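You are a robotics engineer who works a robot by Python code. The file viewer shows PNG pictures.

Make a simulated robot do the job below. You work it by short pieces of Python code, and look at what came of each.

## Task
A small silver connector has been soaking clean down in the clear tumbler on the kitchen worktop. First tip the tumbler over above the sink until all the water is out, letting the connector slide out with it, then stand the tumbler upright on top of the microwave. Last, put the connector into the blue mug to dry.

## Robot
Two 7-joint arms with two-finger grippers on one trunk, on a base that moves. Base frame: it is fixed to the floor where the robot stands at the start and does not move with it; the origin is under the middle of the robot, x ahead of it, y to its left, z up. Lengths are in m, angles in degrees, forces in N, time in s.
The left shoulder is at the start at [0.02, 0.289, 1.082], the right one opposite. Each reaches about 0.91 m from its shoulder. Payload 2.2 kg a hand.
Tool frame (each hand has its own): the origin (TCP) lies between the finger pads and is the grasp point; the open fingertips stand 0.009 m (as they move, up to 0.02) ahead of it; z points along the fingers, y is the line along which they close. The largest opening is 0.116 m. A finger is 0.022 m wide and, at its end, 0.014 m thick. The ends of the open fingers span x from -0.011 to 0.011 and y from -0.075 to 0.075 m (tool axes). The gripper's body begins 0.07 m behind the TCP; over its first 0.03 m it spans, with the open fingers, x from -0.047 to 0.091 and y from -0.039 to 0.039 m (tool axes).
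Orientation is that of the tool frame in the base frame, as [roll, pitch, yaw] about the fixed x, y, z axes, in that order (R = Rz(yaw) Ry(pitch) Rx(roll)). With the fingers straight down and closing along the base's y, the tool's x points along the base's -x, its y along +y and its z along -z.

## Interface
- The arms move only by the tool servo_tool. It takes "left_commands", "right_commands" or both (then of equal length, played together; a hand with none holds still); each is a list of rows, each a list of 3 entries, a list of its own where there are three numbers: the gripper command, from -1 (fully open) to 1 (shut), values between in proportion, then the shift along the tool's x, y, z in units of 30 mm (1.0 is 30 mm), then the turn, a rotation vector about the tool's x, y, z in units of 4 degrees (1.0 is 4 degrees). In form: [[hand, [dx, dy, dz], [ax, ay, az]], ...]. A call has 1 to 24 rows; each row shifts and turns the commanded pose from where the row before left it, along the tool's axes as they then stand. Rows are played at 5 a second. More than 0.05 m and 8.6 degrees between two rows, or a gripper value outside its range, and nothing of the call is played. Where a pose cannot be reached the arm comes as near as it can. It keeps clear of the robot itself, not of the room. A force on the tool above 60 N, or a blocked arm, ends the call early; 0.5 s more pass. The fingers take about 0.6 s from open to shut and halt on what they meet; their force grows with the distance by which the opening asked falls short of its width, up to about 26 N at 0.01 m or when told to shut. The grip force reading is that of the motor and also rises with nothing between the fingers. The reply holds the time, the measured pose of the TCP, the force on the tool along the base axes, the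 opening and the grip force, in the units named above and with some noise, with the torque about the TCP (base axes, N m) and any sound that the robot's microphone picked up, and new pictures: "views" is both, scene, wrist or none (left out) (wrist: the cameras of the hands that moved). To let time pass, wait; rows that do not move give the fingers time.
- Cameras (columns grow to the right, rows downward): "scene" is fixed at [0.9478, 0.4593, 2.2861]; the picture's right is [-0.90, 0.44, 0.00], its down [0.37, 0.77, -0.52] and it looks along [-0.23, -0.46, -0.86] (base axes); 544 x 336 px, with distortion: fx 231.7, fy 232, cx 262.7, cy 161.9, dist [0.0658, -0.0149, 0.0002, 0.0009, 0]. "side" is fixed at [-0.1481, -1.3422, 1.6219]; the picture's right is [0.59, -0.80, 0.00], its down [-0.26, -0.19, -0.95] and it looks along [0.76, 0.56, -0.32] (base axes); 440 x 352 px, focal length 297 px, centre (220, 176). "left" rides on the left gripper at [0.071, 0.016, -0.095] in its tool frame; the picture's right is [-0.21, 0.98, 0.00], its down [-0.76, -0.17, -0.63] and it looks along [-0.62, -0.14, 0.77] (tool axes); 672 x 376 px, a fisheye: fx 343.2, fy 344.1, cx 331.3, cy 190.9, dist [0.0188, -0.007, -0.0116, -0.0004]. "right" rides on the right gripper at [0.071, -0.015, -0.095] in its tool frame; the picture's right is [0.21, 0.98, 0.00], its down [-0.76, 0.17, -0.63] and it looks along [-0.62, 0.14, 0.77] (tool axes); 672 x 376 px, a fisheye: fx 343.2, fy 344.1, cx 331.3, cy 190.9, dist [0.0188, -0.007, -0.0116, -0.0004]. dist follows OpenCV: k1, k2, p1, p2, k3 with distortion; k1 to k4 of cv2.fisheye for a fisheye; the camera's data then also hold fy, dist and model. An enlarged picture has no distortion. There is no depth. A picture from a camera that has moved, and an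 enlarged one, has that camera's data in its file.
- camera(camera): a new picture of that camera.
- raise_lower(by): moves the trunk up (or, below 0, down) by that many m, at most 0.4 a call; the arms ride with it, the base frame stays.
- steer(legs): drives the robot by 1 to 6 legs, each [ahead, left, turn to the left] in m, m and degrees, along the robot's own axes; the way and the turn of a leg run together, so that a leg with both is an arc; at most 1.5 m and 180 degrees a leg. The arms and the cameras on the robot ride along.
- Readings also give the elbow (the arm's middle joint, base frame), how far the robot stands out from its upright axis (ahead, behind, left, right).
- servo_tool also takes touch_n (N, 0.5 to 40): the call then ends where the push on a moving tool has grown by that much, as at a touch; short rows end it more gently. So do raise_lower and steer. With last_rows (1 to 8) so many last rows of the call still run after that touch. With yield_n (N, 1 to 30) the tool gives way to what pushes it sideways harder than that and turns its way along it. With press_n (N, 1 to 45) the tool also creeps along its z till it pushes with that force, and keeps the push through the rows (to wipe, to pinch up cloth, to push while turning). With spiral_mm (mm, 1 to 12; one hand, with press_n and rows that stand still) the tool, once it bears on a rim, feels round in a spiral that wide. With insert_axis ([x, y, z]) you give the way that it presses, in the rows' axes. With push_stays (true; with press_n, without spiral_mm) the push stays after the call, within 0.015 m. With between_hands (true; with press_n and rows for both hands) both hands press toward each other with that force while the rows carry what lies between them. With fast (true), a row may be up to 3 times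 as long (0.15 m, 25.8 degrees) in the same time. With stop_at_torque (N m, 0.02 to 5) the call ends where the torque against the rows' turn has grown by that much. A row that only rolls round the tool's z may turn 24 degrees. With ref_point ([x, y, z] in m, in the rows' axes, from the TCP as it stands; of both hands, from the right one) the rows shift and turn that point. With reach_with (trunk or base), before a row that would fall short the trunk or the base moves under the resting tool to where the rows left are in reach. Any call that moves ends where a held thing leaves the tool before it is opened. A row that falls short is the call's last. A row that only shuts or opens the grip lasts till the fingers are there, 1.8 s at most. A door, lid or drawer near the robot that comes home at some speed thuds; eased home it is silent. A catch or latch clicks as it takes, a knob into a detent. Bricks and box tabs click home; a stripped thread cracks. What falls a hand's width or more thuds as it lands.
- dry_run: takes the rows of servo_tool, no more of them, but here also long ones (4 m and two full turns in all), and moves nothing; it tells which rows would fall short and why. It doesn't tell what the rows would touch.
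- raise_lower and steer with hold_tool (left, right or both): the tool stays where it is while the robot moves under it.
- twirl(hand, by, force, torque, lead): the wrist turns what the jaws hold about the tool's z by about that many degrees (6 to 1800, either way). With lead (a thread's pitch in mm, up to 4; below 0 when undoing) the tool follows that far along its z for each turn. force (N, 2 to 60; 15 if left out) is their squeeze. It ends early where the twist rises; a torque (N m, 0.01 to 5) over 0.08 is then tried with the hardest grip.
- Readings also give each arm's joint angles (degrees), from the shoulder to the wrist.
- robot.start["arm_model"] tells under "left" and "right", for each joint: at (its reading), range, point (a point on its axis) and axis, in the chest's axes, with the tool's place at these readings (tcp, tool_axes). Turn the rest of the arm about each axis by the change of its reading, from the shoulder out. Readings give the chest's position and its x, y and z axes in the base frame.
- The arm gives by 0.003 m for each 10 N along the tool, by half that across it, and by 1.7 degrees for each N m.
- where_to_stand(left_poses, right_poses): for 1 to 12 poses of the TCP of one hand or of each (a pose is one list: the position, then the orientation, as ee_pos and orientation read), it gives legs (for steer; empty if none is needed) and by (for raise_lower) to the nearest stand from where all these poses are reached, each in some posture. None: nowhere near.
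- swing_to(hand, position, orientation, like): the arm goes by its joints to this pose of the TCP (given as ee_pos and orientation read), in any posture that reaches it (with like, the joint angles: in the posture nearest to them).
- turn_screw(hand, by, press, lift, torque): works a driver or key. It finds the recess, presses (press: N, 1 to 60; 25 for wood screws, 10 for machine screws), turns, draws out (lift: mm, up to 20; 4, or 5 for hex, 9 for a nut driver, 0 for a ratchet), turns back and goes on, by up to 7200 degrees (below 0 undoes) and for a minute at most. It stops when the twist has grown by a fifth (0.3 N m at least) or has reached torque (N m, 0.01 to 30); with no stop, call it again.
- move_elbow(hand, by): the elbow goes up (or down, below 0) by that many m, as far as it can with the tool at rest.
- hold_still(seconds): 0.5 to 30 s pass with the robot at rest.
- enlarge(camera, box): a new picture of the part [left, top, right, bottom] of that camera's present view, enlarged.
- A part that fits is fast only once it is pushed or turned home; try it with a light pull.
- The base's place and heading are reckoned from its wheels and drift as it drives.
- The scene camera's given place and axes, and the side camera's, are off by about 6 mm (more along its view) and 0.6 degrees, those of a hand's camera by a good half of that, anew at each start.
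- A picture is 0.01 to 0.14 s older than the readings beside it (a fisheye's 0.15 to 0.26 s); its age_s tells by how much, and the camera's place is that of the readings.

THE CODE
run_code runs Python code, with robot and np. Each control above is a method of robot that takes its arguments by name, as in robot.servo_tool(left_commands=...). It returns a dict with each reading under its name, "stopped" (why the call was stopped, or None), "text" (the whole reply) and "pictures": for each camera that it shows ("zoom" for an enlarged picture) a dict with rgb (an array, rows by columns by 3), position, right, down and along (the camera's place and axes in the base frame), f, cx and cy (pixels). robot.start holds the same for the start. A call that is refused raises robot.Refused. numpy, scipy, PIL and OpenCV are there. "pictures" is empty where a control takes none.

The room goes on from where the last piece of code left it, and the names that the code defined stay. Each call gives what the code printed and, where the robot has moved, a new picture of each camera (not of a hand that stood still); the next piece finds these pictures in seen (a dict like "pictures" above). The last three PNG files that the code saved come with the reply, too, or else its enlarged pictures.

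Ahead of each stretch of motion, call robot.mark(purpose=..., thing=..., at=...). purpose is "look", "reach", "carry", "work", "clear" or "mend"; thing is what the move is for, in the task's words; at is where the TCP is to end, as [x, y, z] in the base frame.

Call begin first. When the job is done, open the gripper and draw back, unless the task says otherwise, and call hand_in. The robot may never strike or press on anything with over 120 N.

Request:
begin()

```text
The code runs in /workdir/runs/start0.
time: 0.0
left_ee_pos: [0.4838, 0.2235, 1.2389]
left_orientation: [-180.0, -0.1, 180.0]
left_force: [0.1, -0.5, -0.8]
left_moment: [0.03, 0.01, -0.01]
left_width: 0.1146
left_finger_force: 0.0
left_joint angles: [163.4, 3.2, 15.5, 75.5, -7.4, -89.2, 14.1]
left_elbow: [0.1552, 0.3026, 1.4225]
right_ee_pos: [0.4796, -0.1964, 1.2317]
right_orientation: [-180.0, 0.0, -180.0]
right_force: [-0.1, -0.5, 0.3]
right_moment: [0.0, -0.02, 0.01]
right_width: 0.1144
right_finger_force: 0.1
right_joint angles: [163.9, 1.0, 16.5, 76.8, -5.5, -87.8, 15.9]
right_elbow: [0.1506, -0.2861, 1.4229]
trunk travel left (down, up): [-0.225, 0.265]
robot x, y, heading: [0.0013, -0.0018, 0.1]
stands out: [0.532, 0.275, 0.365, 0.349]
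chest position: [0.0041, -0.0001, 1.0801]
chest axes: [[1.0, 0.0, -0.0034], [0.0, 1.0, -0.0002], [0.0034, 0.0002, 1.0]]
at 0 s; pictures: scene, right, left, side
```

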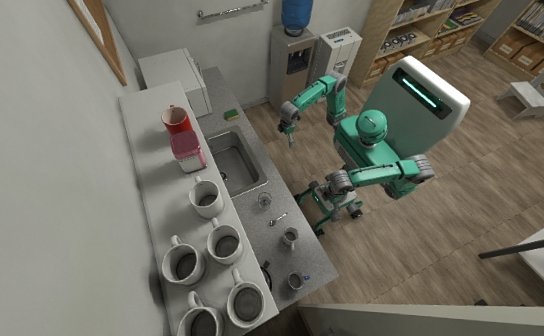

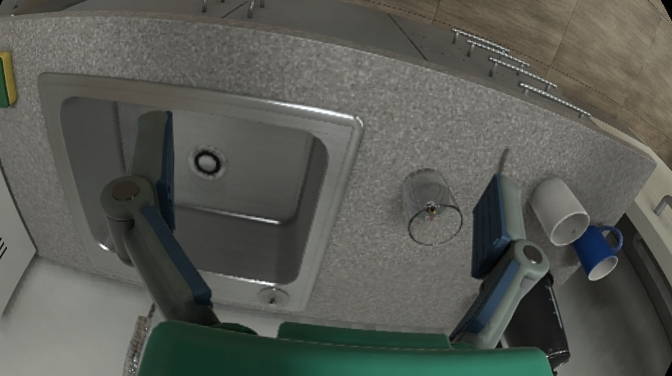

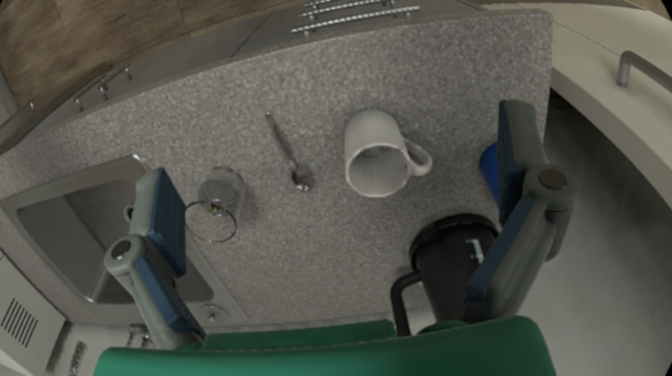

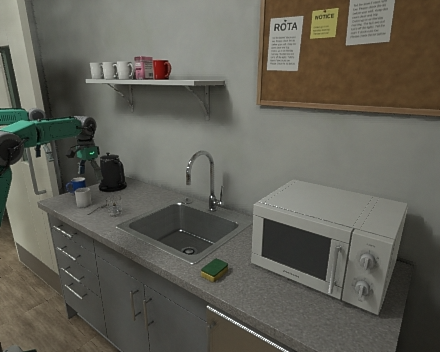

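```python
import json
print(robot.start.keys())
for k,v in robot.start['pictures'].items():
    print(k,{a:(b if a!='rgb' else b.shape) for a,b in v.items()})
print(robot.start['arm_model'])
r=robot.enlarge(camera='right',box=[380,150,490,260]); print(r['text'])
r=robot.enlarge(camera='left',box=[160,150,270,260])
r=robot.enlarge(camera='side',box=[55,160,145,232])
```

```text
dict_keys(['stopped', 'text', 'time', 'left_ee_pos', 'left_orientation', 'left_force', 'left_moment', 'left_width', 'left_finger_force', 'left_joint angles', 'left_elbow', 'right_ee_pos', 'right_orientation', 'right_force', 'right_moment', 'right_width', 'right_finger_force', 'right_joint angles', 'right_elbow', 'trunk travel left (down, up)', 'robot x, y, heading', 'stands out', 'chest position', 'chest axes', 'pictures', 'arm_model'])
scene {'position': array([0.9478, 0.4593, 2.2861]), 'right': array([-0.8996,  0.4367,  0.    ]), 'down': array([ 0.3742,  0.7707, -0.5157]), 'along': array([-0.2252, -0.4639, -0.8568]), 'f': 231.7, 'cx': 262.7, 'cy': 161.9, 'fy': 232.0, 'dist': array([ 0.0658, -0.0149,  0.0002,  0.0009,  0.    ]), 'model': 'radial', 'age_s': 0.096, 'rgb': (336, 544, 3)}
right {'position': array([ 0.4094, -0.2114,  1.3276]), 'right': array([-2.141e-01,  9.768e-01, -7.000e-04]), 'down': array([0.7574, 0.1664, 0.6314]), 'along': array([ 0.617 ,  0.1346, -0.7755]), 'f': 343.2, 'cx': 331.3, 'cy': 190.9, 'fy': 344.1, 'dist': array([ 0.0188, -0.007 , -0.0116, -0.0004]), 'model': 'fisheye', 'age_s': 0.229, 'rgb': (376, 672, 3)}
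left {'position': array([0.4125, 0.2382, 1.333 ]), 'right': array([0.215 , 0.9766, 0.0016]), 'down': array([ 0.757 , -0.1677,  0.6315]), 'along': array([ 0.617 , -0.1346, -0.7753]), 'f': 343.2, 'cx': 331.3, 'cy': 190.9, 'fy': 344.1, 'dist': array([ 0.0188, -0.007 , -0.0116, -0.0004]), 'model': 'fisheye', 'age_s': 0.205, 'rgb': (376, 672, 3)}
side {'position': array([-0.1481, -1.3422,  1.6219]), 'right': array([ 0.5935, -0.8048,  0.    ]), 'down': array([-0.2571, -0.1896, -0.9476]), 'along': array([ 0.7627,  0.5624, -0.3195]), 'f': 296.8, 'cx': 220.0, 'cy': 176.0, 'age_s': 0.109, 'rgb': (352, 440, 3)}
{'left': {'at': [163.44, 3.24, 15.47, 75.49, -7.41, -89.17, 14.1], 'range': [[-66.0, 170.0], [-23.0, 147.0], [-147.0, 147.0], [2.0, 144.0], [-164.0, 164.0], [-115.0, 115.0], [-172.0, 172.0]], 'point': [[0.0163, 0.2154, 0.0011], [0.0163, 0.2884, 0.0011], [0.047, 0.2946, 0.1058], [0.1477, 0.3006, 0.3418], [0.2532, 0.2782, 0.3719], [0.4748, 0.2226, 0.3699], [0.4751, 0.2226, 0.3149]], 'axis': [[0.0, -1.0, -0.0002], [-0.9595, 0.0, 0.2817], [-0.2813, -0.0564, -0.958], [0.2405, 0.9623, -0.1273], [-0.9698, 0.2436, 0.0088], [-0.2436, -0.9699, -0.0017], [-0.0059, -0.0003, 1.0]], 'slides': [False, False, False, False, False, False, False], 'tcp': [0.476, 0.2226, 0.1623], 'tool_axes': [[-1.0, 0.0, -0.0059], [0.0, 1.0, 0.0003], [0.0059, 0.0003, -1.0]]}, 'right': {'at': [163.87, 0.96, 16.54, 76.83, -5.48, -87.8, 15.87], 'range': [[-66.0, 170.0], [-23.0, 147.0], [-147.0, 147.0], [2.0, 144.0], [-164.0, 164.0], [-115.0, 115.0], [-172.0, 172.0]], 'point': [[0.0163, -0.2158, 0.0011], [0.0163, -0.2888, 0.001], [0.0463, -0.2906, 0.106], [0.1451, -0.286, 0.3429], [0.2502, -0.2592, 0.3705], [0.4699, -0.1967, 0.363], [0.4702, -0.1967, 0.308]], 'axis': [[0.0, -1.0, -0.0002], [0.9616, 0.0, -0.2745],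 [0.2745, -0.0169, 0.9614], [-0.2693, 0.9585, 0.0937], [0.9614, 0.2733, -0.0327], [0.2735, -0.9619, 0.0017], [0.0059, -0.0001, -1.0]], 'slides': [False, False, False, False, False, False, False], 'tcp': [0.4711, -0.1967, 0.1554], 'tool_axes': [[-1.0, -0.0001, -0.0059], [-0.0001, 1.0, -0.0001], [0.0059, -0.0001, -1.0]]}}
5.43 times; it has an f, cx and cy of its own
at 0 s; pictures: 002_zoom.png, 003_zoom.png, 004_zoom.png
```

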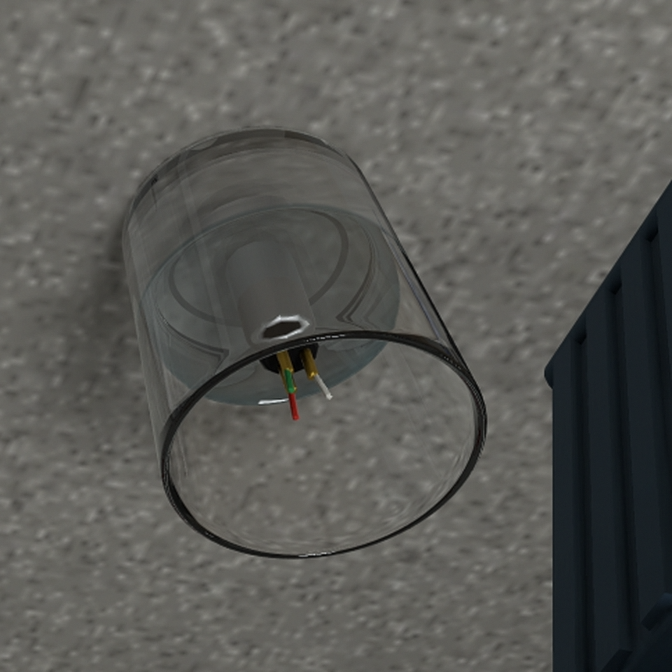

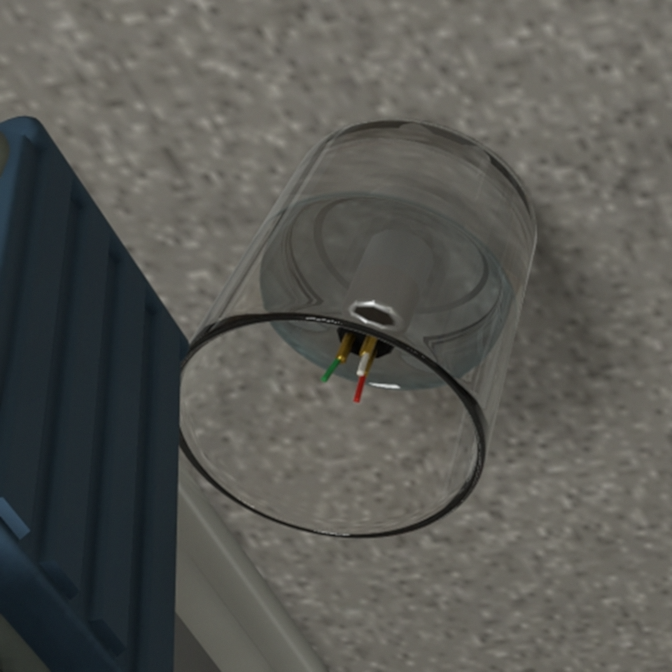

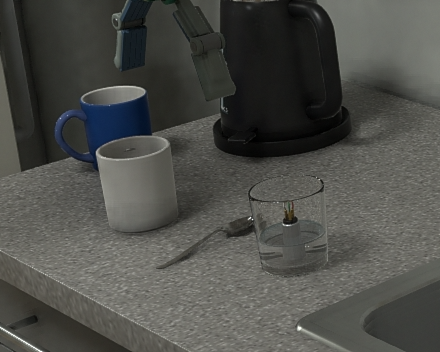

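```python
import cv2, numpy as np
from PIL import Image
from scipy.spatial.transform import Rotation as Rot
np.set_printoptions(precision=4,suppress=True)
def ray(p,u,v):
    model=p.get('model',None)
    K=np.array([[p['f'],0,p['cx']],[0,p.get('fy',p['f']),p['cy']],[0,0,1.]])
    pt=np.array([[[u,v]]],float)
    if model=='fisheye':
        xd=(u-p['cx'])/p['f']; yd=(v-p['cy'])/p['fy']; td=np.hypot(xd,yd); k=p['dist']; th=td
        for i in range(30):
            th=td/(1+k[0]*th**2+k[1]*th**4+k[2]*th**6+k[3]*th**8)
        s=np.sin(th)/max(td,1e-9)
        d=np.array([xd*s,yd*s,np.cos(th)])
    elif model=='radial':
        x,y=cv2.undistortPoints(pt,K,np.array(p['dist'],float))[0,0]; d=np.array([x,y,1])
    else:
        d=np.array([(u-p['cx'])/p['f'],(v-p['cy'])/p.get('fy',p['f']),1])
    w=d[0]*np.array(p['right'])+d[1]*np.array(p['down'])+d[2]*np.array(p['along'])
    return np.array(p['position']),w/np.linalg.norm(w)
def onz(p,u,v,z):
    o,d=ray(p,u,v); return o+d*(z-o[2])/d[2]
def tri(*obs):
    A=np.zeros((3,3));b=np.zeros(3);rs=[]
    for p,u,v in obs:
        o,d=ray(p,u,v);M=np.eye(3)-np.outer(d,d);A+=M;b+=M@o;rs.append((o,M))
    X=np.linalg.solve(A,b)
    return X,[round(float(np.linalg.norm(M@(X-o))),4) for o,M in rs]
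def proj(p,X):
    X=np.atleast_2d(X)-np.array(p['position'])
    c=np.stack([X@np.array(p['right']),X@np.array(p['down']),X@np.array(p['along'])],1)
    model=p.get('model',None); fy=p.get('fy',p['f'])
    if model=='fisheye':
        r=np.hypot(c[:,0],c[:,1]); th=np.arctan2(r,c[:,2]);k=p['dist']
        td=th*(1+k[0]*th**2+k[1]*th**4+k[2]*th**6+k[3]*th**8)
        return np.stack([p['cx']+p['f']*td*c[:,0]/r,p['cy']+fy*td*c[:,1]/r],1)
    if model=='radial':
        K=np.array([[p['f'],0,p['cx']],[0,fy,p['cy']],[0,0,1.]])
        return cv2.projectPoints(c,np.zeros(3),np.zeros(3),K,np.array(p['dist'],float))[0][:,0]
    return np.stack([p['cx']+p['f']*c[:,0]/c[:,2],p['cy']+fy*c[:,1]/c[:,2]],1)
def zoom(cam,box):
    return robot.enlarge(camera=cam,box=box)['pictures']['zoom']
def save(p,name,scale=1):
    im=Image.fromarray(np.asarray(p['rgb'] if isinstance(p,dict) else p).astype(np.uint8))
    if scale!=1: im=im.resize((int(im.width*scale),int(im.height*scale)),Image.LANCZOS)
    im.save(name)
S0=robot.start['pictures']
zR=zoom('right',[380,150,490,260]); zL=zoom('left',[160,150,270,260]); zS=zoom('side',[55,160,145,232])
print({a:(b if a!='rgb' else b.shape) for a,b in zR.items()})
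print('red tip',tri((zR,296,419),(zL,357,402)))
print('green tip',tri((zR,292,392),(zL,325,381)))
print('white tip',tri((zR,330,398),(zL,361,376)))
zS2=zoom('side',[105,170,265,298]); zS3=zoom('side',[240,165,420,325]); zC=zoom('scene',[130,40,290,200])
save(zS2,'a.png',2);save(zS3,'b.png',2);save(zC,'c.png',1.5)
print(zS2['rgb'].shape,zS3['rgb'].shape,zC['rgb'].shape)
```

```text
{'position': array([ 0.4094, -0.2114,  1.3276]), 'right': array([-0.2141,  0.9768, -0.0007]), 'down': array([0.7574, 0.1664, 0.6314]), 'along': array([ 0.617 ,  0.1346, -0.7755]), 'f': 1863.8, 'cx': -266.6, 'cy': 251.8, 'age_s': 0.229, 'rgb': (672, 672, 3)}
red tip (array([0.7039, 0.0001, 0.9847]), [0.001, 0.001])
green tip (array([ 0.6951, -0.0047,  0.9848]), [0.0011, 0.0011])
white tip (array([0.6951, 0.0055, 0.985 ]), [0.0009, 0.0009])
(352, 440, 3) (352, 440, 3) (333, 544, 3)
at 0 s; pictures: a.png, b.png, c.png
```

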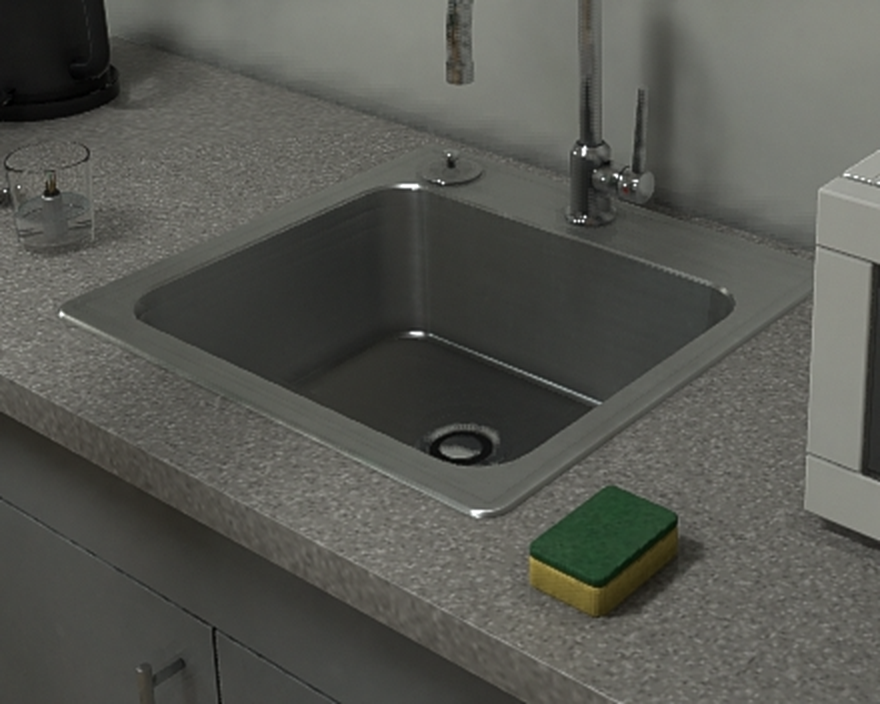

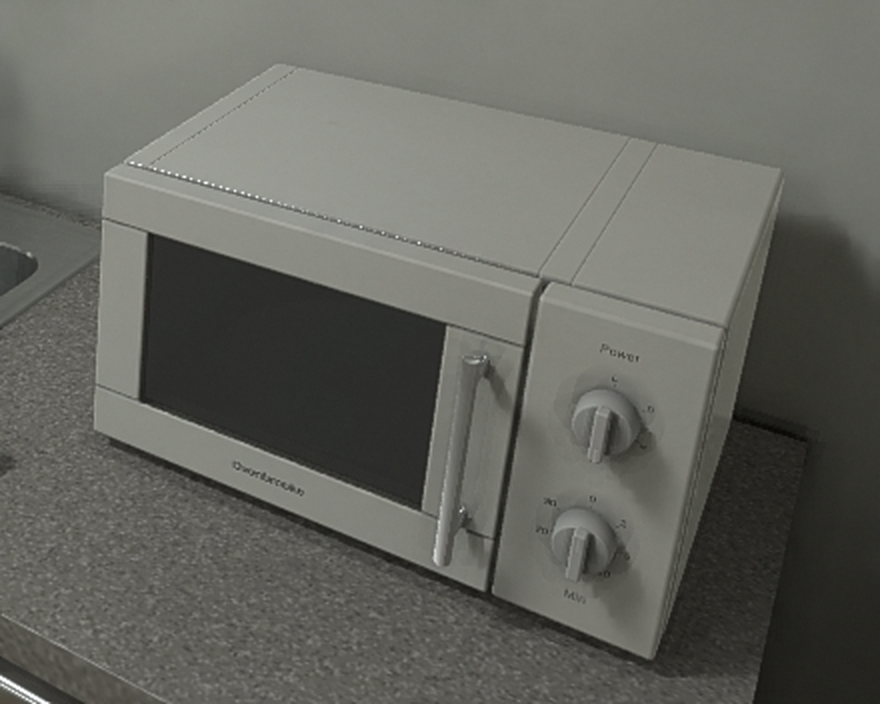

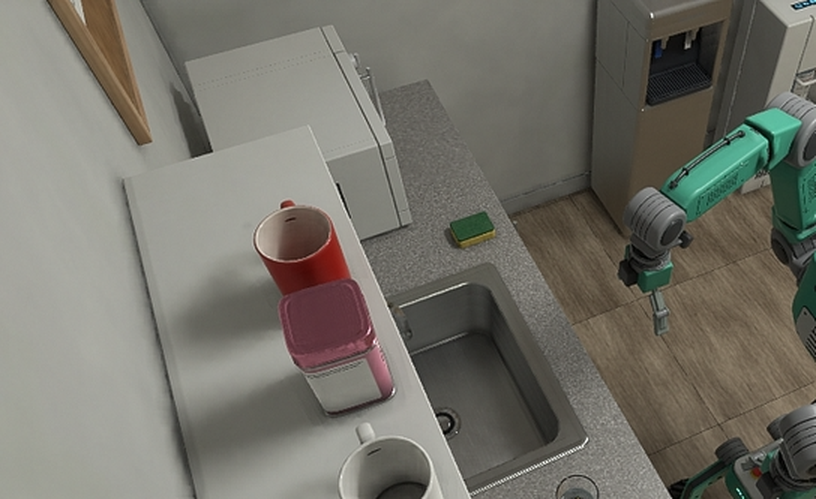

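```python
zR2=zoom('right',[20,40,380,330]); zR3=zoom('right',[170,125,245,200]); zR4=zoom('right',[520,160,640,290])
print(zR2['rgb'].shape,zR3['rgb'].shape,zR4['rgb'].shape)
```

```text
(672, 672, 3) (672, 672, 3) (672, 672, 3)
at 0 s; pictures: 011_zoom.png, 012_zoom.png, 013_zoom.png
```

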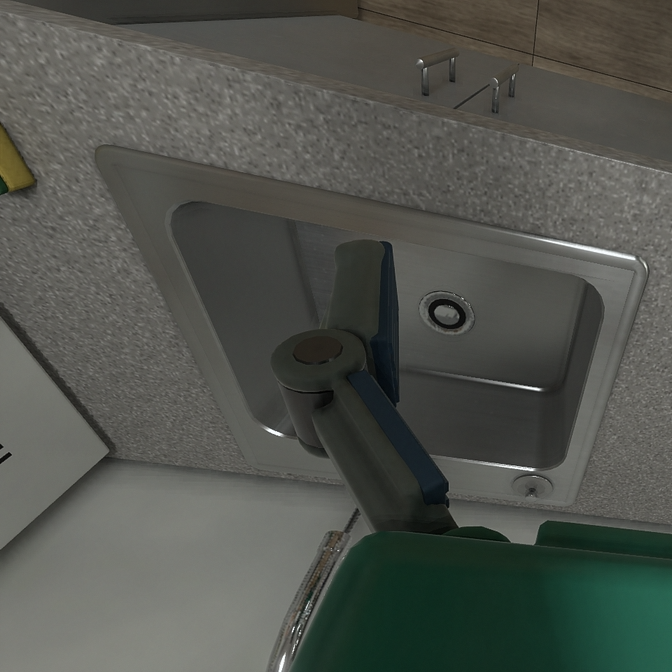

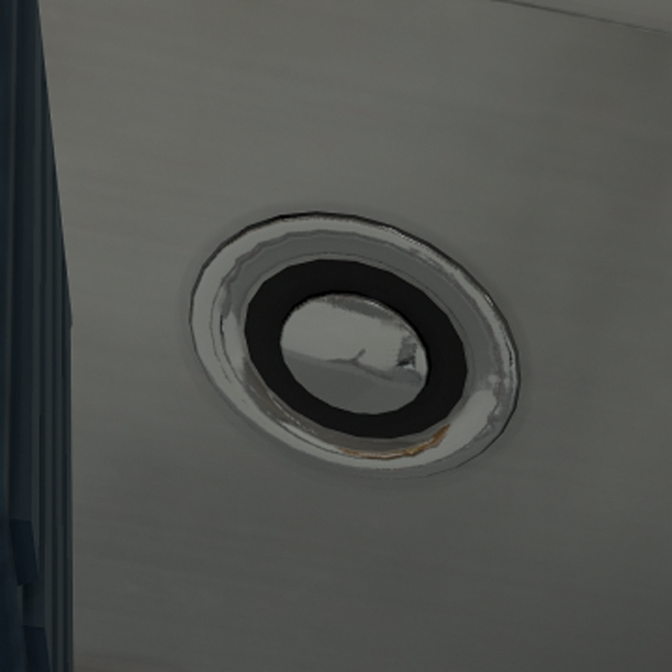

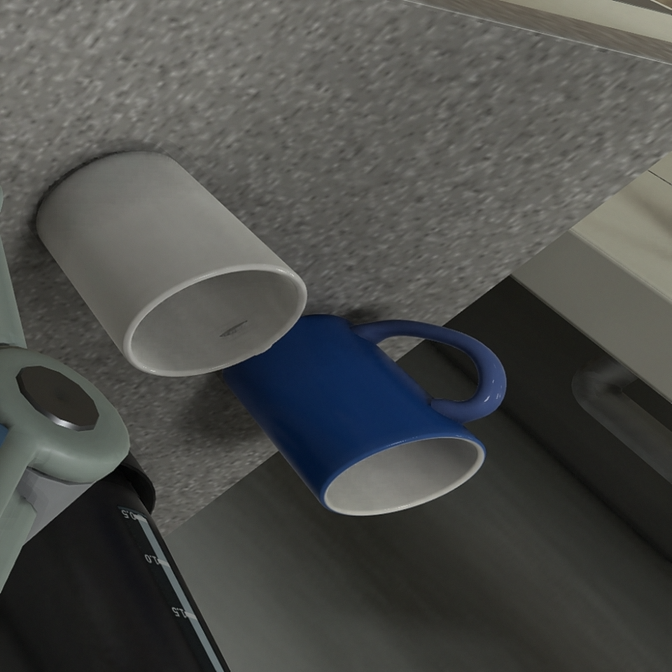

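```python
zL2=zoom('left',[0,120,260,340]); zC2=zoom('scene',[240,175,330,305]); zS4=zoom('side',[165,140,245,220])
print(zL2['rgb'].shape,zC2['rgb'].shape,zS4['rgb'].shape)
```

```text
(672, 672, 3) (333, 544, 3) (352, 440, 3)
at 0 s; pictures: 014_zoom.png, 015_zoom.png, 016_zoom.png
```

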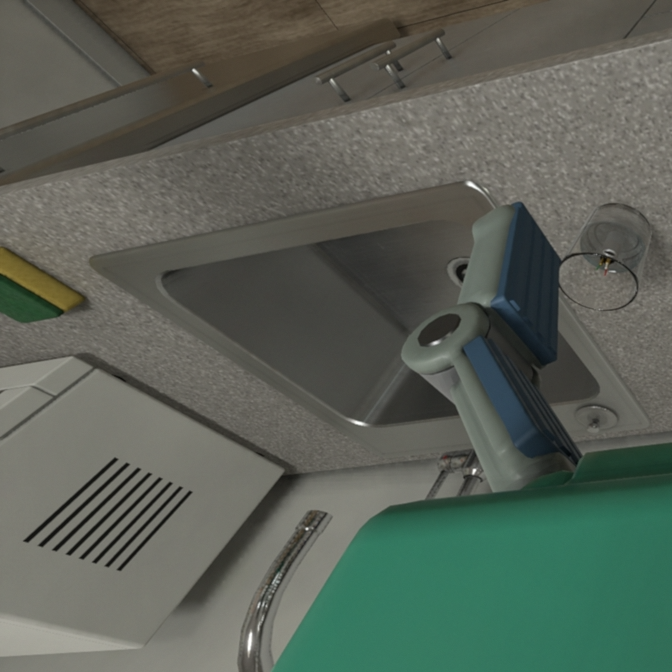

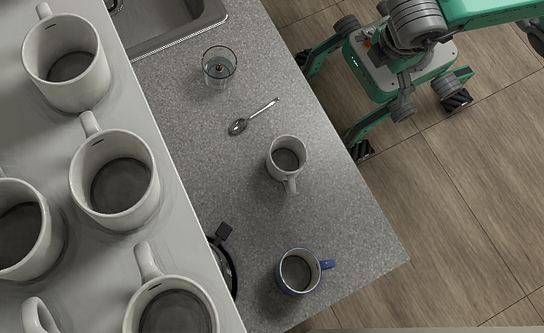

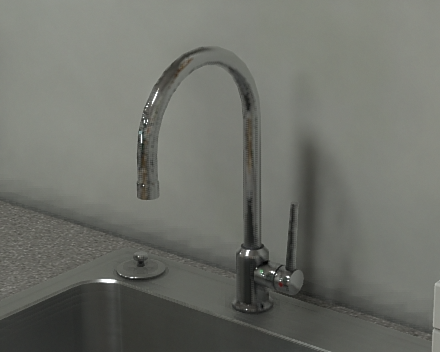

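```python
from scipy.optimize import least_squares
def fitcircle(obs,x0):
    def res(q):
        out=[]
        for p,pts in obs:
            for u,v in pts:
                X=onz(p,u,v,q[2]); out.append(np.hypot(*(X[:2]-q[:2]))-q[3])
        return out
    s=least_squares(res,x0); return s.x,np.abs(s.fun).max()
rimR=[(162,470),(197,383),(330,331),(420,341),(487,425),(400,538),(320,557),(240,549)]
rimL=[(190,345),(260,314),(320,314),(420,345),(486,440),(450,505),(340,537),(250,513)]
q,e=fitcircle([(zR,rimR),(zL,rimL)],[0.7,0,1.0,0.04]); print('rim',q,e)
print('sink corner FL',tri((zR2,643,257),(zL2,474,181)), tri((zR2,643,257),(zL2,474,181),(zS2,30,157)))
print('sink corner FR',tri((zR2,97,148),(zL2,89,260)), tri((zR2,97,148),(zL2,89,260),(zS2,241,259)))
print('plug',tri((zR2,532,493),(zL2,594,427)),tri((zR2,532,493),(zL2,594,427),(zS2,225,78)))
print('drain',tri((zR3,354,350),(zS2,231,223)),tri((zR3,354,350),(zS2,231,223),(zC,447/1.5,422/1.5)))
print('spout',tri((zL2,318,514),(zS4,148,197)),tri((zR2,335,533),(zL2,318,514),(zS4,148,197)))
print('mw bottom-front-left',tri((zL2,76,355),(zS3,47,215),(zC,411/1.5,222/1.5)))
print('mw bottom-rear-left',tri((zL2,286,470),(zR2,110,452)))
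print('mw top FL',tri((zS3,53,86),(zC,393/1.5,140/1.5)))
print('mw top FR',tri((zS3,362,165),(zC,333/1.5,26/1.5)))
print('mw top RR',tri((zS3,391,84),(zC,186/1.5,62/1.5)))
print('mw top RL',tri((zS3,139,32),(zL2,141,648)))
mugR=[(323,497),(345,468),(400,442),(450,435),(486,455),(460,487),(400,510),(350,516)]
mugS=[(81,98),(100,88),(125,85),(146,92),(125,103),(100,105)]
mugC=[(279,270),(300,249),(321,270),(300,293)]
print('blue',fitcircle([(zR4,mugR),(zS,mugS),(zC2,mugC)],[0.7,0.4,1.0,0.04]))
```

```text
rim [0.697  0.0006 1.0022 0.0401] 0.0030989692978993025
sink corner FL (array([ 0.6084, -0.1282,  0.9072]), [0.0004, 0.0004]) (array([ 0.611 , -0.1301,  0.9031]), [0.0027, 0.0018, 0.0024])
sink corner FR (array([ 0.6065, -0.6418,  0.9126]), [0.0013, 0.0013]) (array([ 0.608 , -0.6495,  0.9063]), [0.0029, 0.002, 0.0029])
plug (array([ 1.0551, -0.1984,  0.932 ]), [0.0033, 0.0033]) (array([ 1.0618, -0.2012,  0.9263]), [0.0035, 0.005, 0.003])
drain (array([ 0.8645, -0.3894,  0.7318]), [0.0006, 0.0006]) (array([ 0.8591, -0.3936,  0.7385]), [0.006, 0.0024, 0.0054])
spout (array([ 0.8734, -0.3963,  1.1122]), [0.0027, 0.0027]) (array([ 0.874 , -0.394 ,  1.1117]), [0.0025, 0.0036, 0.0028])
mw bottom-front-left (array([ 0.7421, -0.8509,  0.9211]), [0.0038, 0.0087, 0.0116])
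mw bottom-rear-left (array([ 1.0868, -0.8355,  0.9263]), [0.0008, 0.0008])
mw top FL (array([ 0.7372, -0.8519,  1.1784]), [0.0065, 0.0065])
mw top FR (array([ 0.7414, -1.3031,  1.1834]), [0.0028, 0.0028])
mw top RR (array([ 1.091 , -1.3078,  1.1808]), [0.0113, 0.0113])
mw top RL (array([ 1.088 , -0.849 ,  1.1752]), [0.0044, 0.0044])
blue (array([0.7547, 0.4468, 0.9975, 0.0399]), np.float64(0.007300111209046188))
at 0 s; pictures: none, as the robot has not moved
```

```python
botR=[(124,230),(140,185),(190,143),(260,126),(320,138),(350,155)]
botL=[(340,130),(400,121),(450,130),(500,160),(530,200),(537,235)]
print('bottom',fitcircle([(zR,botR),(zL,botL)],[0.7,0,0.91,0.035]))
watR=[(143,300),(190,237),(290,207),(370,225),(400,290),(350,385),(250,405),(170,375)]
watL=[(260,275),(290,205),(350,193),(440,205),(500,260),(505,320),(450,378),(390,388),(300,355)]
print('water',fitcircle([(zR,watR),(zL,watL)],[0.7,0,0.95,0.035]))
zSb=zoom('side',[95,190,135,222]); zRb=zoom('right',[410,185,455,230]); zLb=zoom('left',[195,183,240,228])
save(zSb,'a.png',2); save(zRb,'b.png'); save(zLb,'c.png')
for nm,pt in [('FL inner',(600,290)),('FR inner',(175,208)),('RL inner',(560,467)),('RR inner',(268,430)),('front mid',(450,254)),('left mid',(585,390)),('rear mid',(480,462)),('right mid',(210,325))]:
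    print(nm,onz(zR2,*pt,0.908))
print('edge',onz(zR2,100,40,0.905),onz(zR2,600,157,0.905))
print('floor edges',onz(zR2,420,370,0.735),onz(zR2,550,390,0.735),onz(zR2,578,300,0.735))
```

```text
bottom (array([0.6987, 0.0009, 0.9105, 0.0341]), np.float64(0.0015973489505083163))
water (array([0.698 , 0.001 , 0.9479, 0.0356]), np.float64(0.0038337517714308045))
FL inner [ 0.6588 -0.1652  0.908 ]
FR inner [ 0.6571 -0.6003  0.908 ]
RL inner [ 1.0018 -0.1609  0.908 ]
RR inner [ 1.0045 -0.6034  0.908 ]
front mid [ 0.6496 -0.3319  0.908 ]
left mid [ 0.8194 -0.1529  0.908 ]
rear mid [ 1.0163 -0.2895  0.908 ]
right mid [ 0.8087 -0.6183  0.908 ]
edge [ 0.519  -0.6054  0.905 ] [ 0.5196 -0.1943  0.905 ]
floor edges [ 1.0033 -0.4397  0.735 ] [ 1.0031 -0.1954  0.735 ] [ 0.788  -0.1776  0.735 ]
at 0 s; pictures: a.png, b.png, c.png
```

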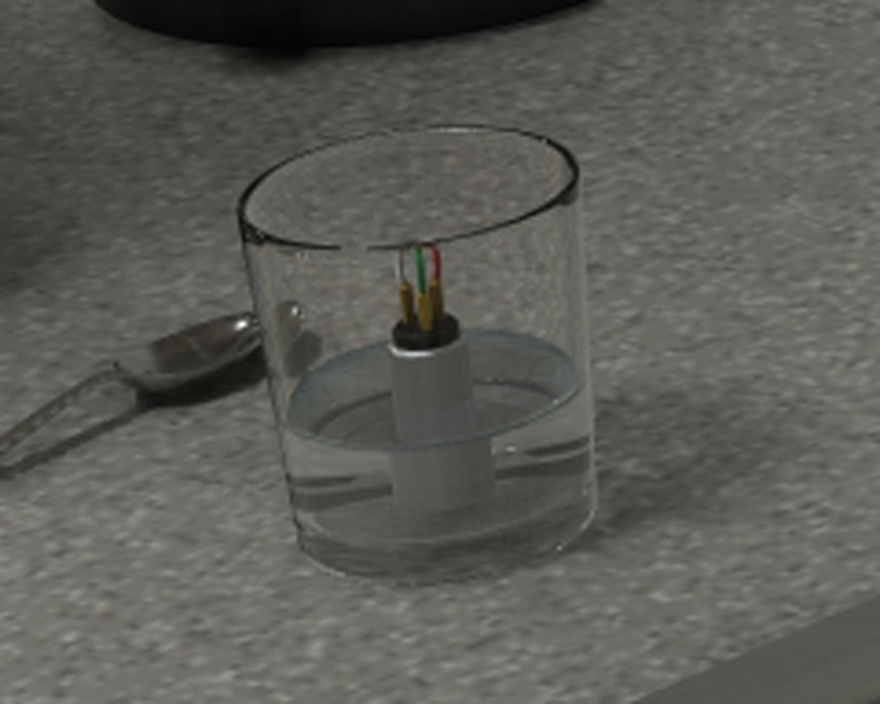

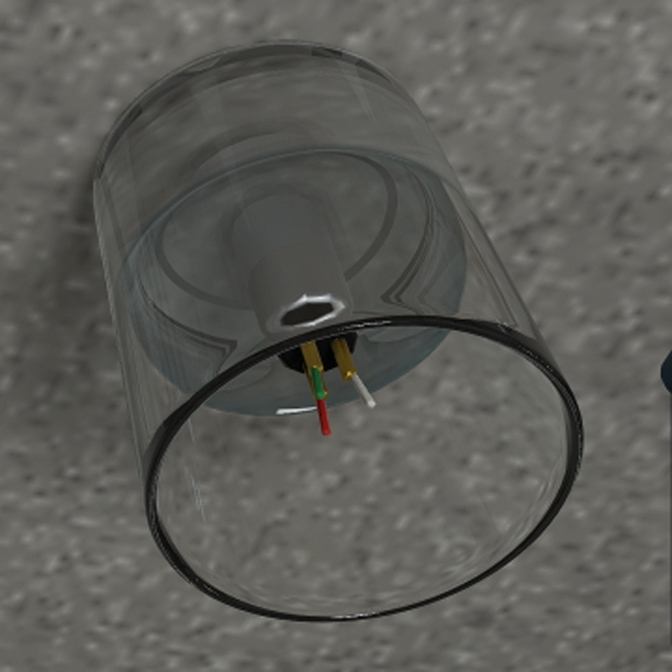

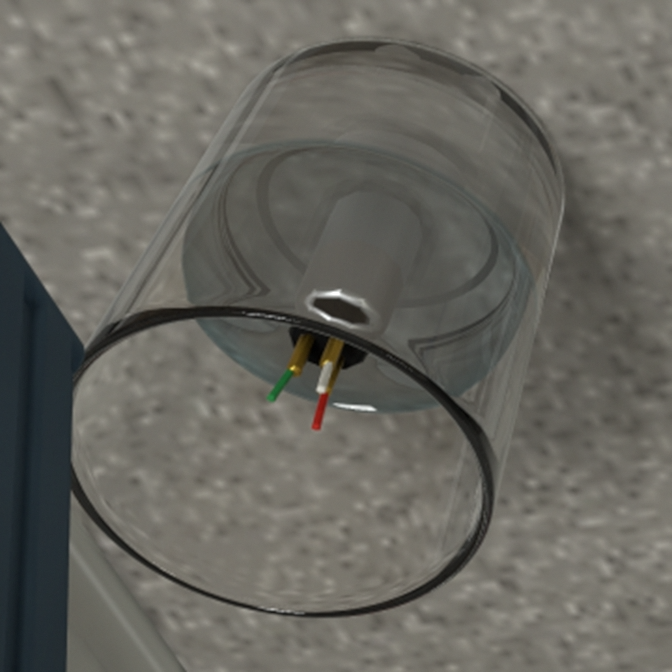

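```python
zC3=zoom('scene',[280,150,400,250]); save(zC3,'a.png',1.8)
zS5=zoom('side',[0,95,120,191]); save(zS5,'b.png',2)
zC4=zoom('scene',[265,60,445,200]); save(zC4,'c.png',1.8)
for pt in [(362,150),(300,68),(456,100),(347,25)]: print(onz(zC2,*pt,0.06))
AM=robot.start['arm_model']
def fk(hand,q,chest):
    m=AM[hand]; R=np.eye(3); t=np.zeros(3); pts=[]; axs=[]
    for i in range(7):
        p=R@np.array(m['point'][i])+t; a=R@np.array(m['axis'][i]); a/=np.linalg.norm(a)
        pts.append(p); axs.append(a)
        Q=Rot.from_rotvec(a*np.radians(q[i]-m['at'][i])).as_matrix()
        R=Q@R; t=Q@(t-p)+p
    tcp=R@np.array(m['tcp'])+t; A=R@np.array(m['tool_axes']).T
    return tcp+chest,A,np.array(pts)+chest,np.array(axs)
print(fk('right',robot.start['right_joint angles'],np.array(robot.start['chest position'])))
r=robot.dry_run(right_commands=[[-1,[0,0,3],[0,0,0]]]); print(r['text']); print(r.keys())
```

```text
[0.2209 0.1862 0.06  ]
[ 0.2647 -0.1841  0.06  ]
[-0.2002  0.1837  0.06  ]
[ 0.0017 -0.2609  0.06  ]
(array([ 0.4753, -0.1973,  1.236 ]), array([[-1.    ,  0.0013,  0.007 ],
       [ 0.0013,  1.    ,  0.0002],
       [-0.007 ,  0.0002, -1.    ]]), array([[ 0.0204, -0.2159,  1.0812],
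       [ 0.0204, -0.2889,  1.0811],
       [ 0.0503, -0.2908,  1.1861],
       [ 0.149 , -0.2864,  1.4231],
       [ 0.2541, -0.2597,  1.4508],
       [ 0.4739, -0.1974,  1.4436],
       [ 0.4742, -0.1974,  1.3886]]), array([[ 0.    , -1.    , -0.0002],
       [ 0.9617, -0.    , -0.274 ],
       [ 0.274 , -0.0176,  0.9616],
       [-0.2685,  0.9587,  0.094 ],
       [ 0.9617,  0.2724, -0.0316],
       [ 0.2726, -0.9621,  0.0017],
       [ 0.007 ,  0.0002, -1.    ]]))
every row is in reach
dict_keys(['stopped', 'text', 'every row is in reach', 'pictures'])
at 0 s; pictures: scene, side, a.png, b.png, c.png
```

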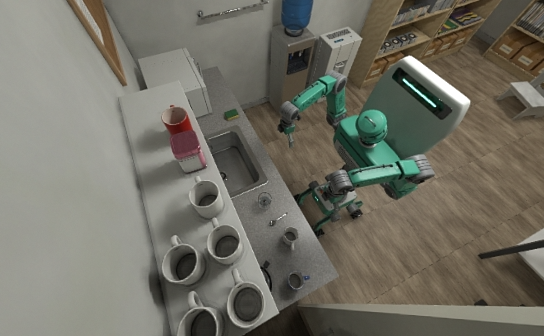

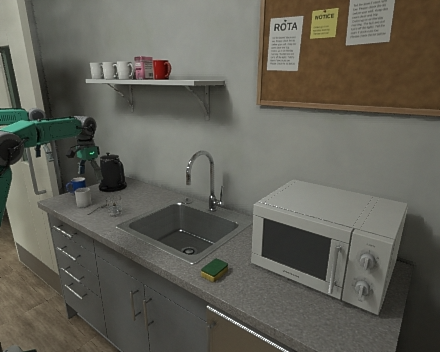

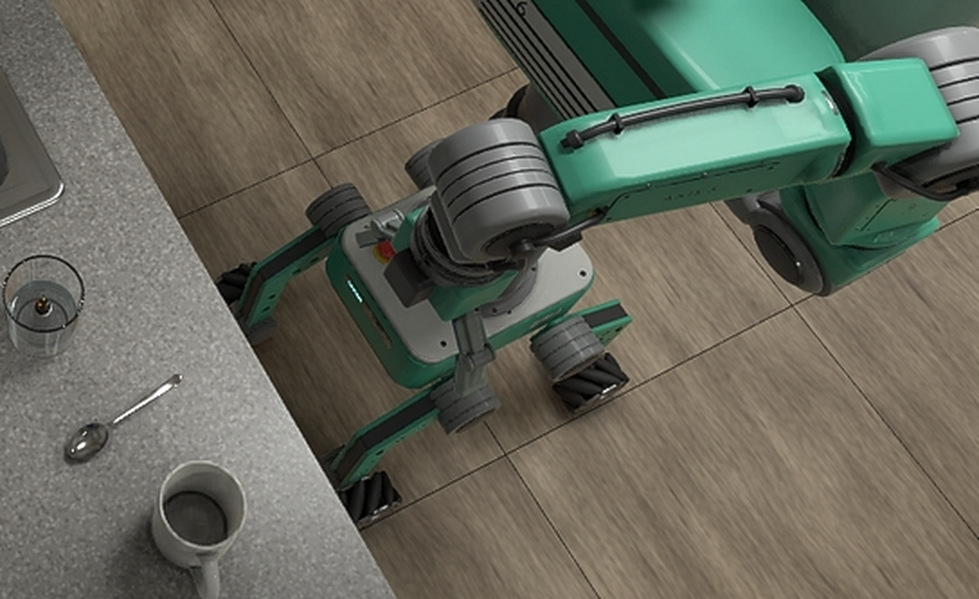

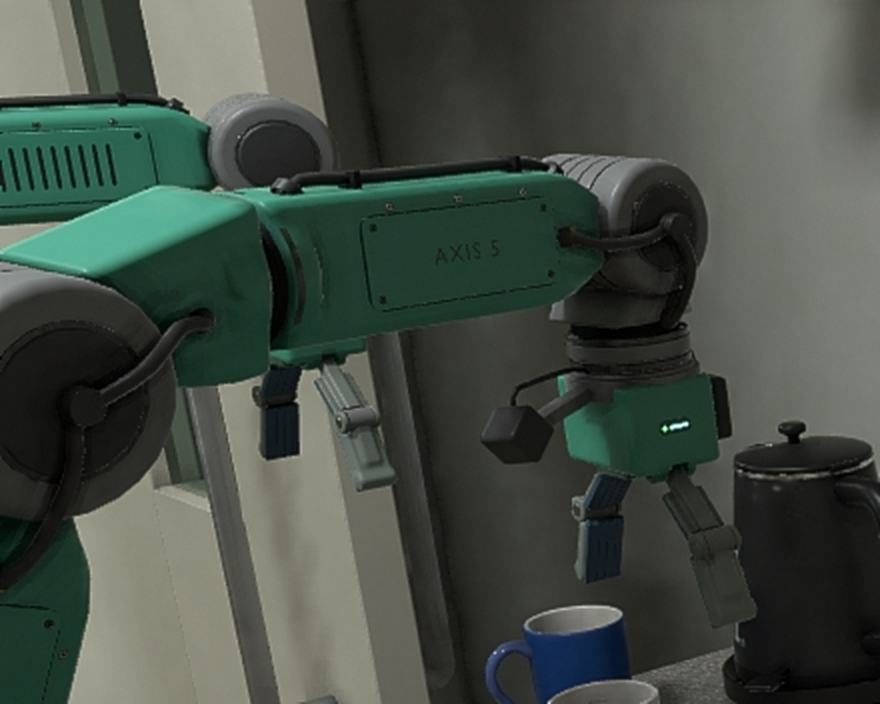

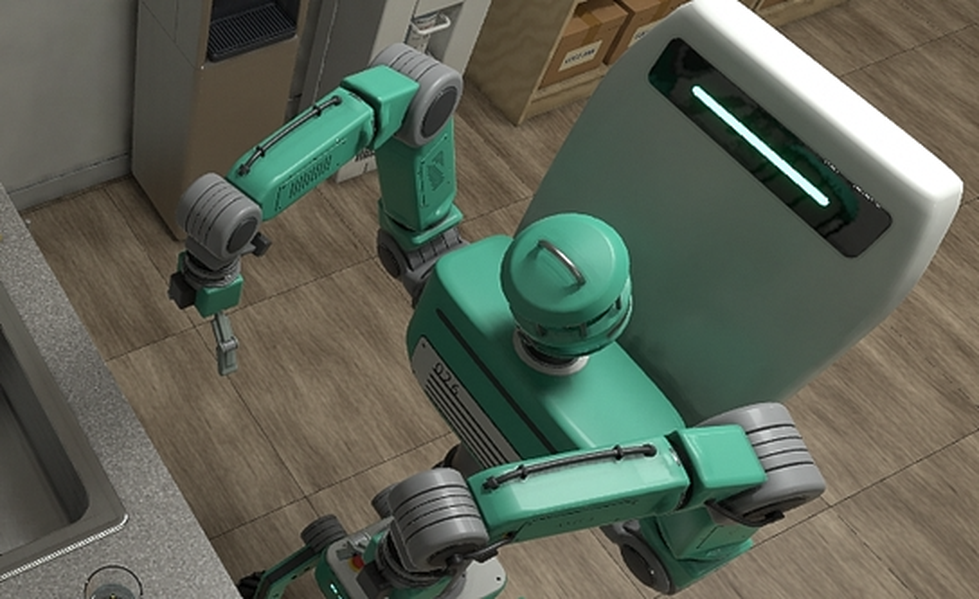

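```python
print('cooler',onz(zC4,185/1.8,240/1.8,0),onz(zC4,132/1.8,175/1.8,0),onz(zC4,340/1.8,182/1.8,0),'wall',onz(zC4,20/1.8,210/1.8,0))
print('handles',tri((zR2,418,62),(zL2,320,79)),tri((zR2,493,80),(zL2,380,65)))
print('dw',onz(zL2,195,70,0.8),onz(zL2,395,20,0.85))
zS6=zoom('side',[170,260,285,352]); save(zS6,'a.png',1.6)
def Rgrasp(psi,p):
    psi,p=np.radians([psi,p])
    z=np.array([np.cos(p)*np.cos(psi),np.cos(p)*np.sin(psi),-np.sin(p)])
    x=np.array([np.sin(p)*np.cos(psi),np.sin(p)*np.sin(psi),np.cos(p)])
    return np.stack([x,np.cross(z,x),z],1)
def Rdown(yaw):  # tool x azimuth = yaw
    a=np.radians(yaw); x=np.array([np.cos(a),np.sin(a),0]); z=np.array([0,0,-1.]); return np.stack([x,np.cross(z,x),z],1)
def tip(phi,th):
    d=np.array([np.cos(np.radians(phi)),np.sin(np.radians(phi)),0]); return Rot.from_rotvec(np.cross([0,0,1],d)*np.radians(th)).as_matrix()
def Rof(e): return Rot.from_euler('xyz',e,degrees=True).as_matrix()
def eul(R): return Rot.from_matrix(R).as_euler('xyz',degrees=True)
def ik(hand,P,R,q0,chest,it=60):
    q=np.array(q0,float); rng=np.array(AM[hand]['range'])
    for k in range(it):
        t,A,pts,axs=fk(hand,q,chest)
        e=np.r_[P-t,0.3*Rot.from_matrix(R@A.T).as_rotvec()]
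        if np.linalg.norm(e)<2e-4: break
        J=np.vstack([np.cross(axs,t-pts).T,0.3*axs.T])
        m=np.minimum(q-rng[:,0],rng[:,1]-q); W=np.diag(np.clip(m/15,0.05,1))
        dq=W@J.T@np.linalg.solve(J@W@J.T+1e-4*np.eye(6),e)
        dq=np.degrees(dq); dq*=min(1,10/np.abs(dq).max())
        q=np.clip(q+dq,rng[:,0],rng[:,1])
    return q,np.linalg.norm(e)
def interp(poses,step=0.04,ang=7.5):
    out=[]
    for (P0,R0),(P1,R1) in zip(poses[:-1],poses[1:]):
        rv=Rot.from_matrix(R0.T@R1).as_rotvec()
        n=int(max(1,np.ceil(np.linalg.norm(P1-P0)/step),np.ceil(np.degrees(np.linalg.norm(rv))/ang)))
        for i in range(1,n+1): out.append((P0+(P1-P0)*i/n,R0@Rot.from_rotvec(rv*i/n).as_matrix()))
    return out
def sim(hand,poses,q0,chest,every=4):
    q=np.array(q0,float)
    for i,(P,R) in enumerate(poses):
        q,e=ik(hand,P,R,q,chest)
        if i%every==0 or i==len(poses)-1 or e>0.002:
            pts=fk(hand,q,chest)[2]
            print(i,np.round(P,3),np.round(q).astype(int),'el',np.round(pts[3],2),'wr',np.round(pts[5],2),'ERR %.3f'%e if e>0.002 else '')
    return q
ch=np.array([0.004+0.15,0,1.08])
P0=np.array(robot.start['right_ee_pos'])+[0.15,0,0]; R0=Rof(robot.start['right_orientation'])
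psi,p=55,15
Rg=Rgrasp(psi,p); Pg=np.array([0.698,0.001,0.958])
way=[(P0,R0),(Pg-0.11*Rg[:,2]+[0,0,0.02],Rg),(Pg,Rg),(Pg+[0,0,0.04],Rg),(np.array([0.76,-0.27,1.0]),Rgrasp(80,p)),(np.array([0.76,-0.30,0.87]),tip(80,45)@Rgrasp(80,p)),(np.array([0.76,-0.33,0.84]),tip(80,90)@Rgrasp(80,p)),(np.array([0.76,-0.33,0.84]),tip(80,125)@Rgrasp(80,p))]
q=sim('right',interp(way),robot.start['right_joint angles'],ch,3)
```

```text
cooler [-0.1711 -1.2885  0.    ] [-0.1491 -1.6006  0.    ] [-0.7233 -1.2881  0.    ] wall [ 0.2283 -1.6181  0.    ]
handles (array([ 0.5163, -0.4337,  0.6791]), [0.0006, 0.0006]) (array([ 0.5173, -0.3407,  0.6748]), [0.0004, 0.0004])
dw [ 0.4575 -0.439   0.8   ] [ 0.4557 -0.1412  0.85  ]
0 [ 0.63  -0.191  1.22 ] [162   2  16  77  -2 -87  20] el [ 0.31 -0.29  1.42] wr [ 0.64 -0.21  1.43] 
3 [ 0.631 -0.173  1.184] [160   5  14  82  10 -81  32] el [ 0.32 -0.31  1.41] wr [ 0.65 -0.24  1.38] 
6 [ 0.632 -0.156  1.149] [159   9  13  91  21 -71  41] el [ 0.33 -0.34  1.41] wr [ 0.65 -0.27  1.32] 
9 [ 0.634 -0.138  1.113] [157  14  13 101  33 -57  46] el [ 0.33 -0.37  1.4 ] wr [ 0.63 -0.29  1.26] 
12 [ 0.635 -0.121  1.078] [154  21  16 112  48 -40  45] el [ 0.35 -0.41  1.38] wr [ 0.6  -0.29  1.19] 
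15 [ 0.636 -0.103  1.042] [142  37  31 122  71 -16  28] el [ 0.37 -0.5   1.3 ] wr [ 0.56 -0.28  1.12] 
18 [ 0.637 -0.086  1.006] [137  31  29 130 133 -33 -18] el [ 0.41 -0.46  1.3 ] wr [ 0.52 -0.25  1.06] 
21 [0.698 0.001 0.958] [124  15  35 113 139 -37 -17] el [ 0.48 -0.37  1.26] wr [ 0.58 -0.16  1.01] 
24 [ 0.707 -0.038  0.998] [125  27  39 113 124 -24  -9] el [ 0.46 -0.44  1.25] wr [ 0.6  -0.21  1.05] 
27 [ 0.733 -0.154  0.999] [127  36  29 101  59 -35  46] el [ 0.43 -0.49  1.24] wr [ 0.66 -0.34  1.05] 
30 [ 0.76 -0.27  1.  ] [124  36  19  78  43 -65  59] el [ 0.44 -0.5   1.22] wr [ 0.73 -0.47  1.05] 
33 [ 0.76  -0.285  0.935] [126  27  10  78  34 -58  63] el [ 0.45 -0.45  1.25] wr [ 0.73 -0.45  1.06] 
36 [ 0.76 -0.3   0.87] [125  15   1  78  27 -50  70] el [ 0.48 -0.38  1.26] wr [ 0.74 -0.4   1.05] 
39 [ 0.76  -0.313  0.857] [125   2  -8  77  22 -49  80] el [ 0.49 -0.3   1.26] wr [ 0.75 -0.35  1.06] 
42 [ 0.76  -0.326  0.844] [120 -11 -17  74  16 -51  90] el [ 0.49 -0.23  1.24] wr [ 0.77 -0.3   1.05] 
45 [ 0.76 -0.33  0.84] [114 -22 -26  69   6 -57 103] el [ 0.49 -0.16  1.19] wr [ 0.78 -0.23  1.02] 
48 [ 0.76 -0.33  0.84] [107 -23 -21  60 -20 -69 121] el [ 0.5  -0.16  1.15] wr [ 0.79 -0.17  0.97]
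at 0 s; pictures: a.png
```

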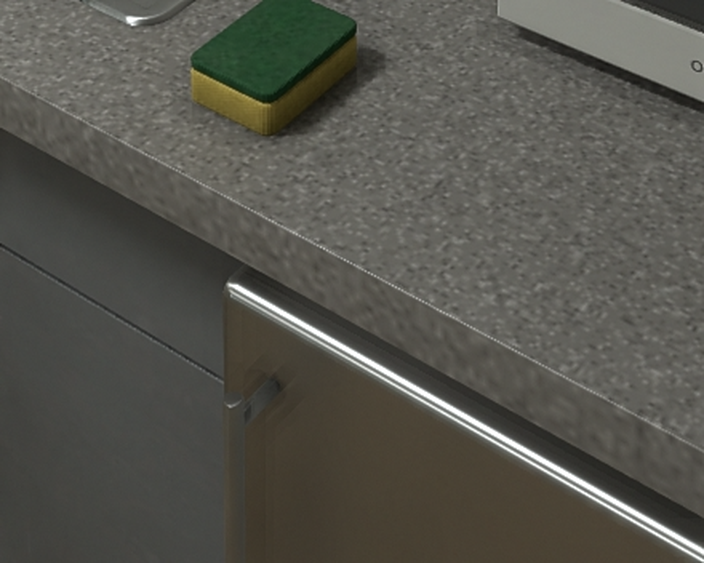

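```python
def rows_from(P,R,poses,g):
    rows=[]
    for i,(P1,R1) in enumerate(poses):
        gi=g[i] if hasattr(g,'__len__') else g
        d=R.T@(P1-P)/0.03; rv=np.degrees(Rot.from_matrix(R.T@R1).as_rotvec())/4
        rows.append([float(gi),[float(x) for x in d],[float(x) for x in rv]]); P,R=P1,R1
    return rows
st=robot.start
def pose(hand,s=None):
    s=s or st
    return np.array(s[hand+'_ee_pos']),Rof(s[hand+'_orientation'])
psi,p=68,16
Rg=Rgrasp(psi,p); Pg=np.array([0.698,0.001,0.958])
Rp=Rgrasp(80,p)
way=[(Pg-0.12*Rg[:,2]+[0,0,0.03],Rg),(Pg,Rg),(Pg+[0,0,0.04],Rg),(np.array([0.76,-0.32,1.0]),Rp),(np.array([0.76,-0.36,0.90]),tip(80,35)@Rp),(np.array([0.76,-0.38,0.84]),tip(80,60)@Rp),(np.array([0.76,-0.38,0.83]),tip(80,90)@Rp),(np.array([0.76,-0.38,0.835]),tip(80,125)@Rp),(np.array([0.76,-0.40,0.87]),tip(80,140)@Rp)]
for off in ([0.14,0,0],[0.14,-0.1,0]):
    w=[(P-np.array(off),R) for P,R in way]
    r=robot.dry_run(right_commands=rows_from(*pose('right'),w,-1)); print(off,r['text'])
ch=np.array([0.144,0,1.08]); P0=np.array(st['right_ee_pos'])+[0.14,0,0]
q=sim('right',interp([(P0,R0)]+way),st['right_joint angles'],ch,3)
```

```text
[0.14, 0, 0] every row is in reach
[0.14, -0.1, 0] every row is in reach
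0 [ 0.622 -0.191  1.219] [161   1  16  76  -1 -88  20] el [ 0.3  -0.29  1.42] wr [ 0.63 -0.21  1.43] 
3 [ 0.628 -0.175  1.182] [157   5  14  79  10 -84  32] el [ 0.33 -0.31  1.41] wr [ 0.66 -0.24  1.38] 
6 [ 0.634 -0.159  1.145] [155   9  13  86  22 -76  42] el [ 0.34 -0.34  1.4 ] wr [ 0.66 -0.27  1.32] 
9 [ 0.64  -0.143  1.108] [152  14  13  95  34 -64  47] el [ 0.35 -0.37  1.38] wr [ 0.65 -0.3   1.25] 
12 [ 0.647 -0.127  1.071] [148  20  15 105  49 -50  47] el [ 0.37 -0.41  1.36] wr [ 0.63 -0.31  1.17] 
15 [ 0.653 -0.111  1.033] [140  31  24 114  69 -33  37] el [ 0.39 -0.46  1.31] wr [ 0.59 -0.3   1.1 ] 
18 [ 0.676 -0.052  0.99 ] [125  30  37 112  91 -24  17] el [ 0.44 -0.46  1.25] wr [ 0.6  -0.24  1.05] 
21 [0.698 0.001 0.978] [120  23  42 105  98 -23  12] el [ 0.47 -0.41  1.23] wr [ 0.62 -0.18  1.04] 
24 [ 0.712 -0.07   0.998] [126  28  34 103  73 -30  37] el [ 0.44 -0.44  1.25] wr [ 0.65 -0.26  1.06] 
27 [ 0.732 -0.177  0.999] [129  31  21  93  56 -49  50] el [ 0.43 -0.47  1.26] wr [ 0.68 -0.37  1.06] 
30 [ 0.753 -0.284  1.   ] [125  34  14  77  47 -67  57] el [ 0.43 -0.49  1.23] wr [ 0.71 -0.48  1.06] 
33 [ 0.76  -0.336  0.96 ] [124  31   7  69  38 -70  61] el [ 0.44 -0.47  1.23] wr [ 0.73 -0.51  1.06] 
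36 [ 0.76 -0.36  0.9 ] [123  22  -1  70  31 -62  64] el [ 0.46 -0.43  1.24] wr [ 0.74 -0.49  1.06] 
39 [ 0.76  -0.375  0.855] [121  13  -8  70  25 -55  69] el [ 0.48 -0.37  1.24] wr [ 0.75 -0.45  1.05] 
42 [ 0.76  -0.38   0.836] [119   1 -16  71  20 -51  78] el [ 0.49 -0.3   1.23] wr [ 0.76 -0.39  1.04] 
45 [ 0.76 -0.38  0.83] [115 -12 -25  69  15 -52  89] el [ 0.5  -0.23  1.21] wr [ 0.77 -0.32  1.03] 
48 [ 0.76  -0.38   0.833] [107 -22 -35  64   5 -59 102] el [ 0.5  -0.17  1.16] wr [ 0.78 -0.26  1.  ] 
51 [ 0.76  -0.39   0.852] [101 -23 -34  57 -18 -70 117] el [ 0.5  -0.16  1.12] wr [ 0.79 -0.22  0.96] 
52 [ 0.76 -0.4   0.87] [100 -23 -35  55 -24 -74 119] el [ 0.5  -0.16  1.12] wr [ 0.79 -0.21  0.95]
at 0 s; pictures: scene, side
```

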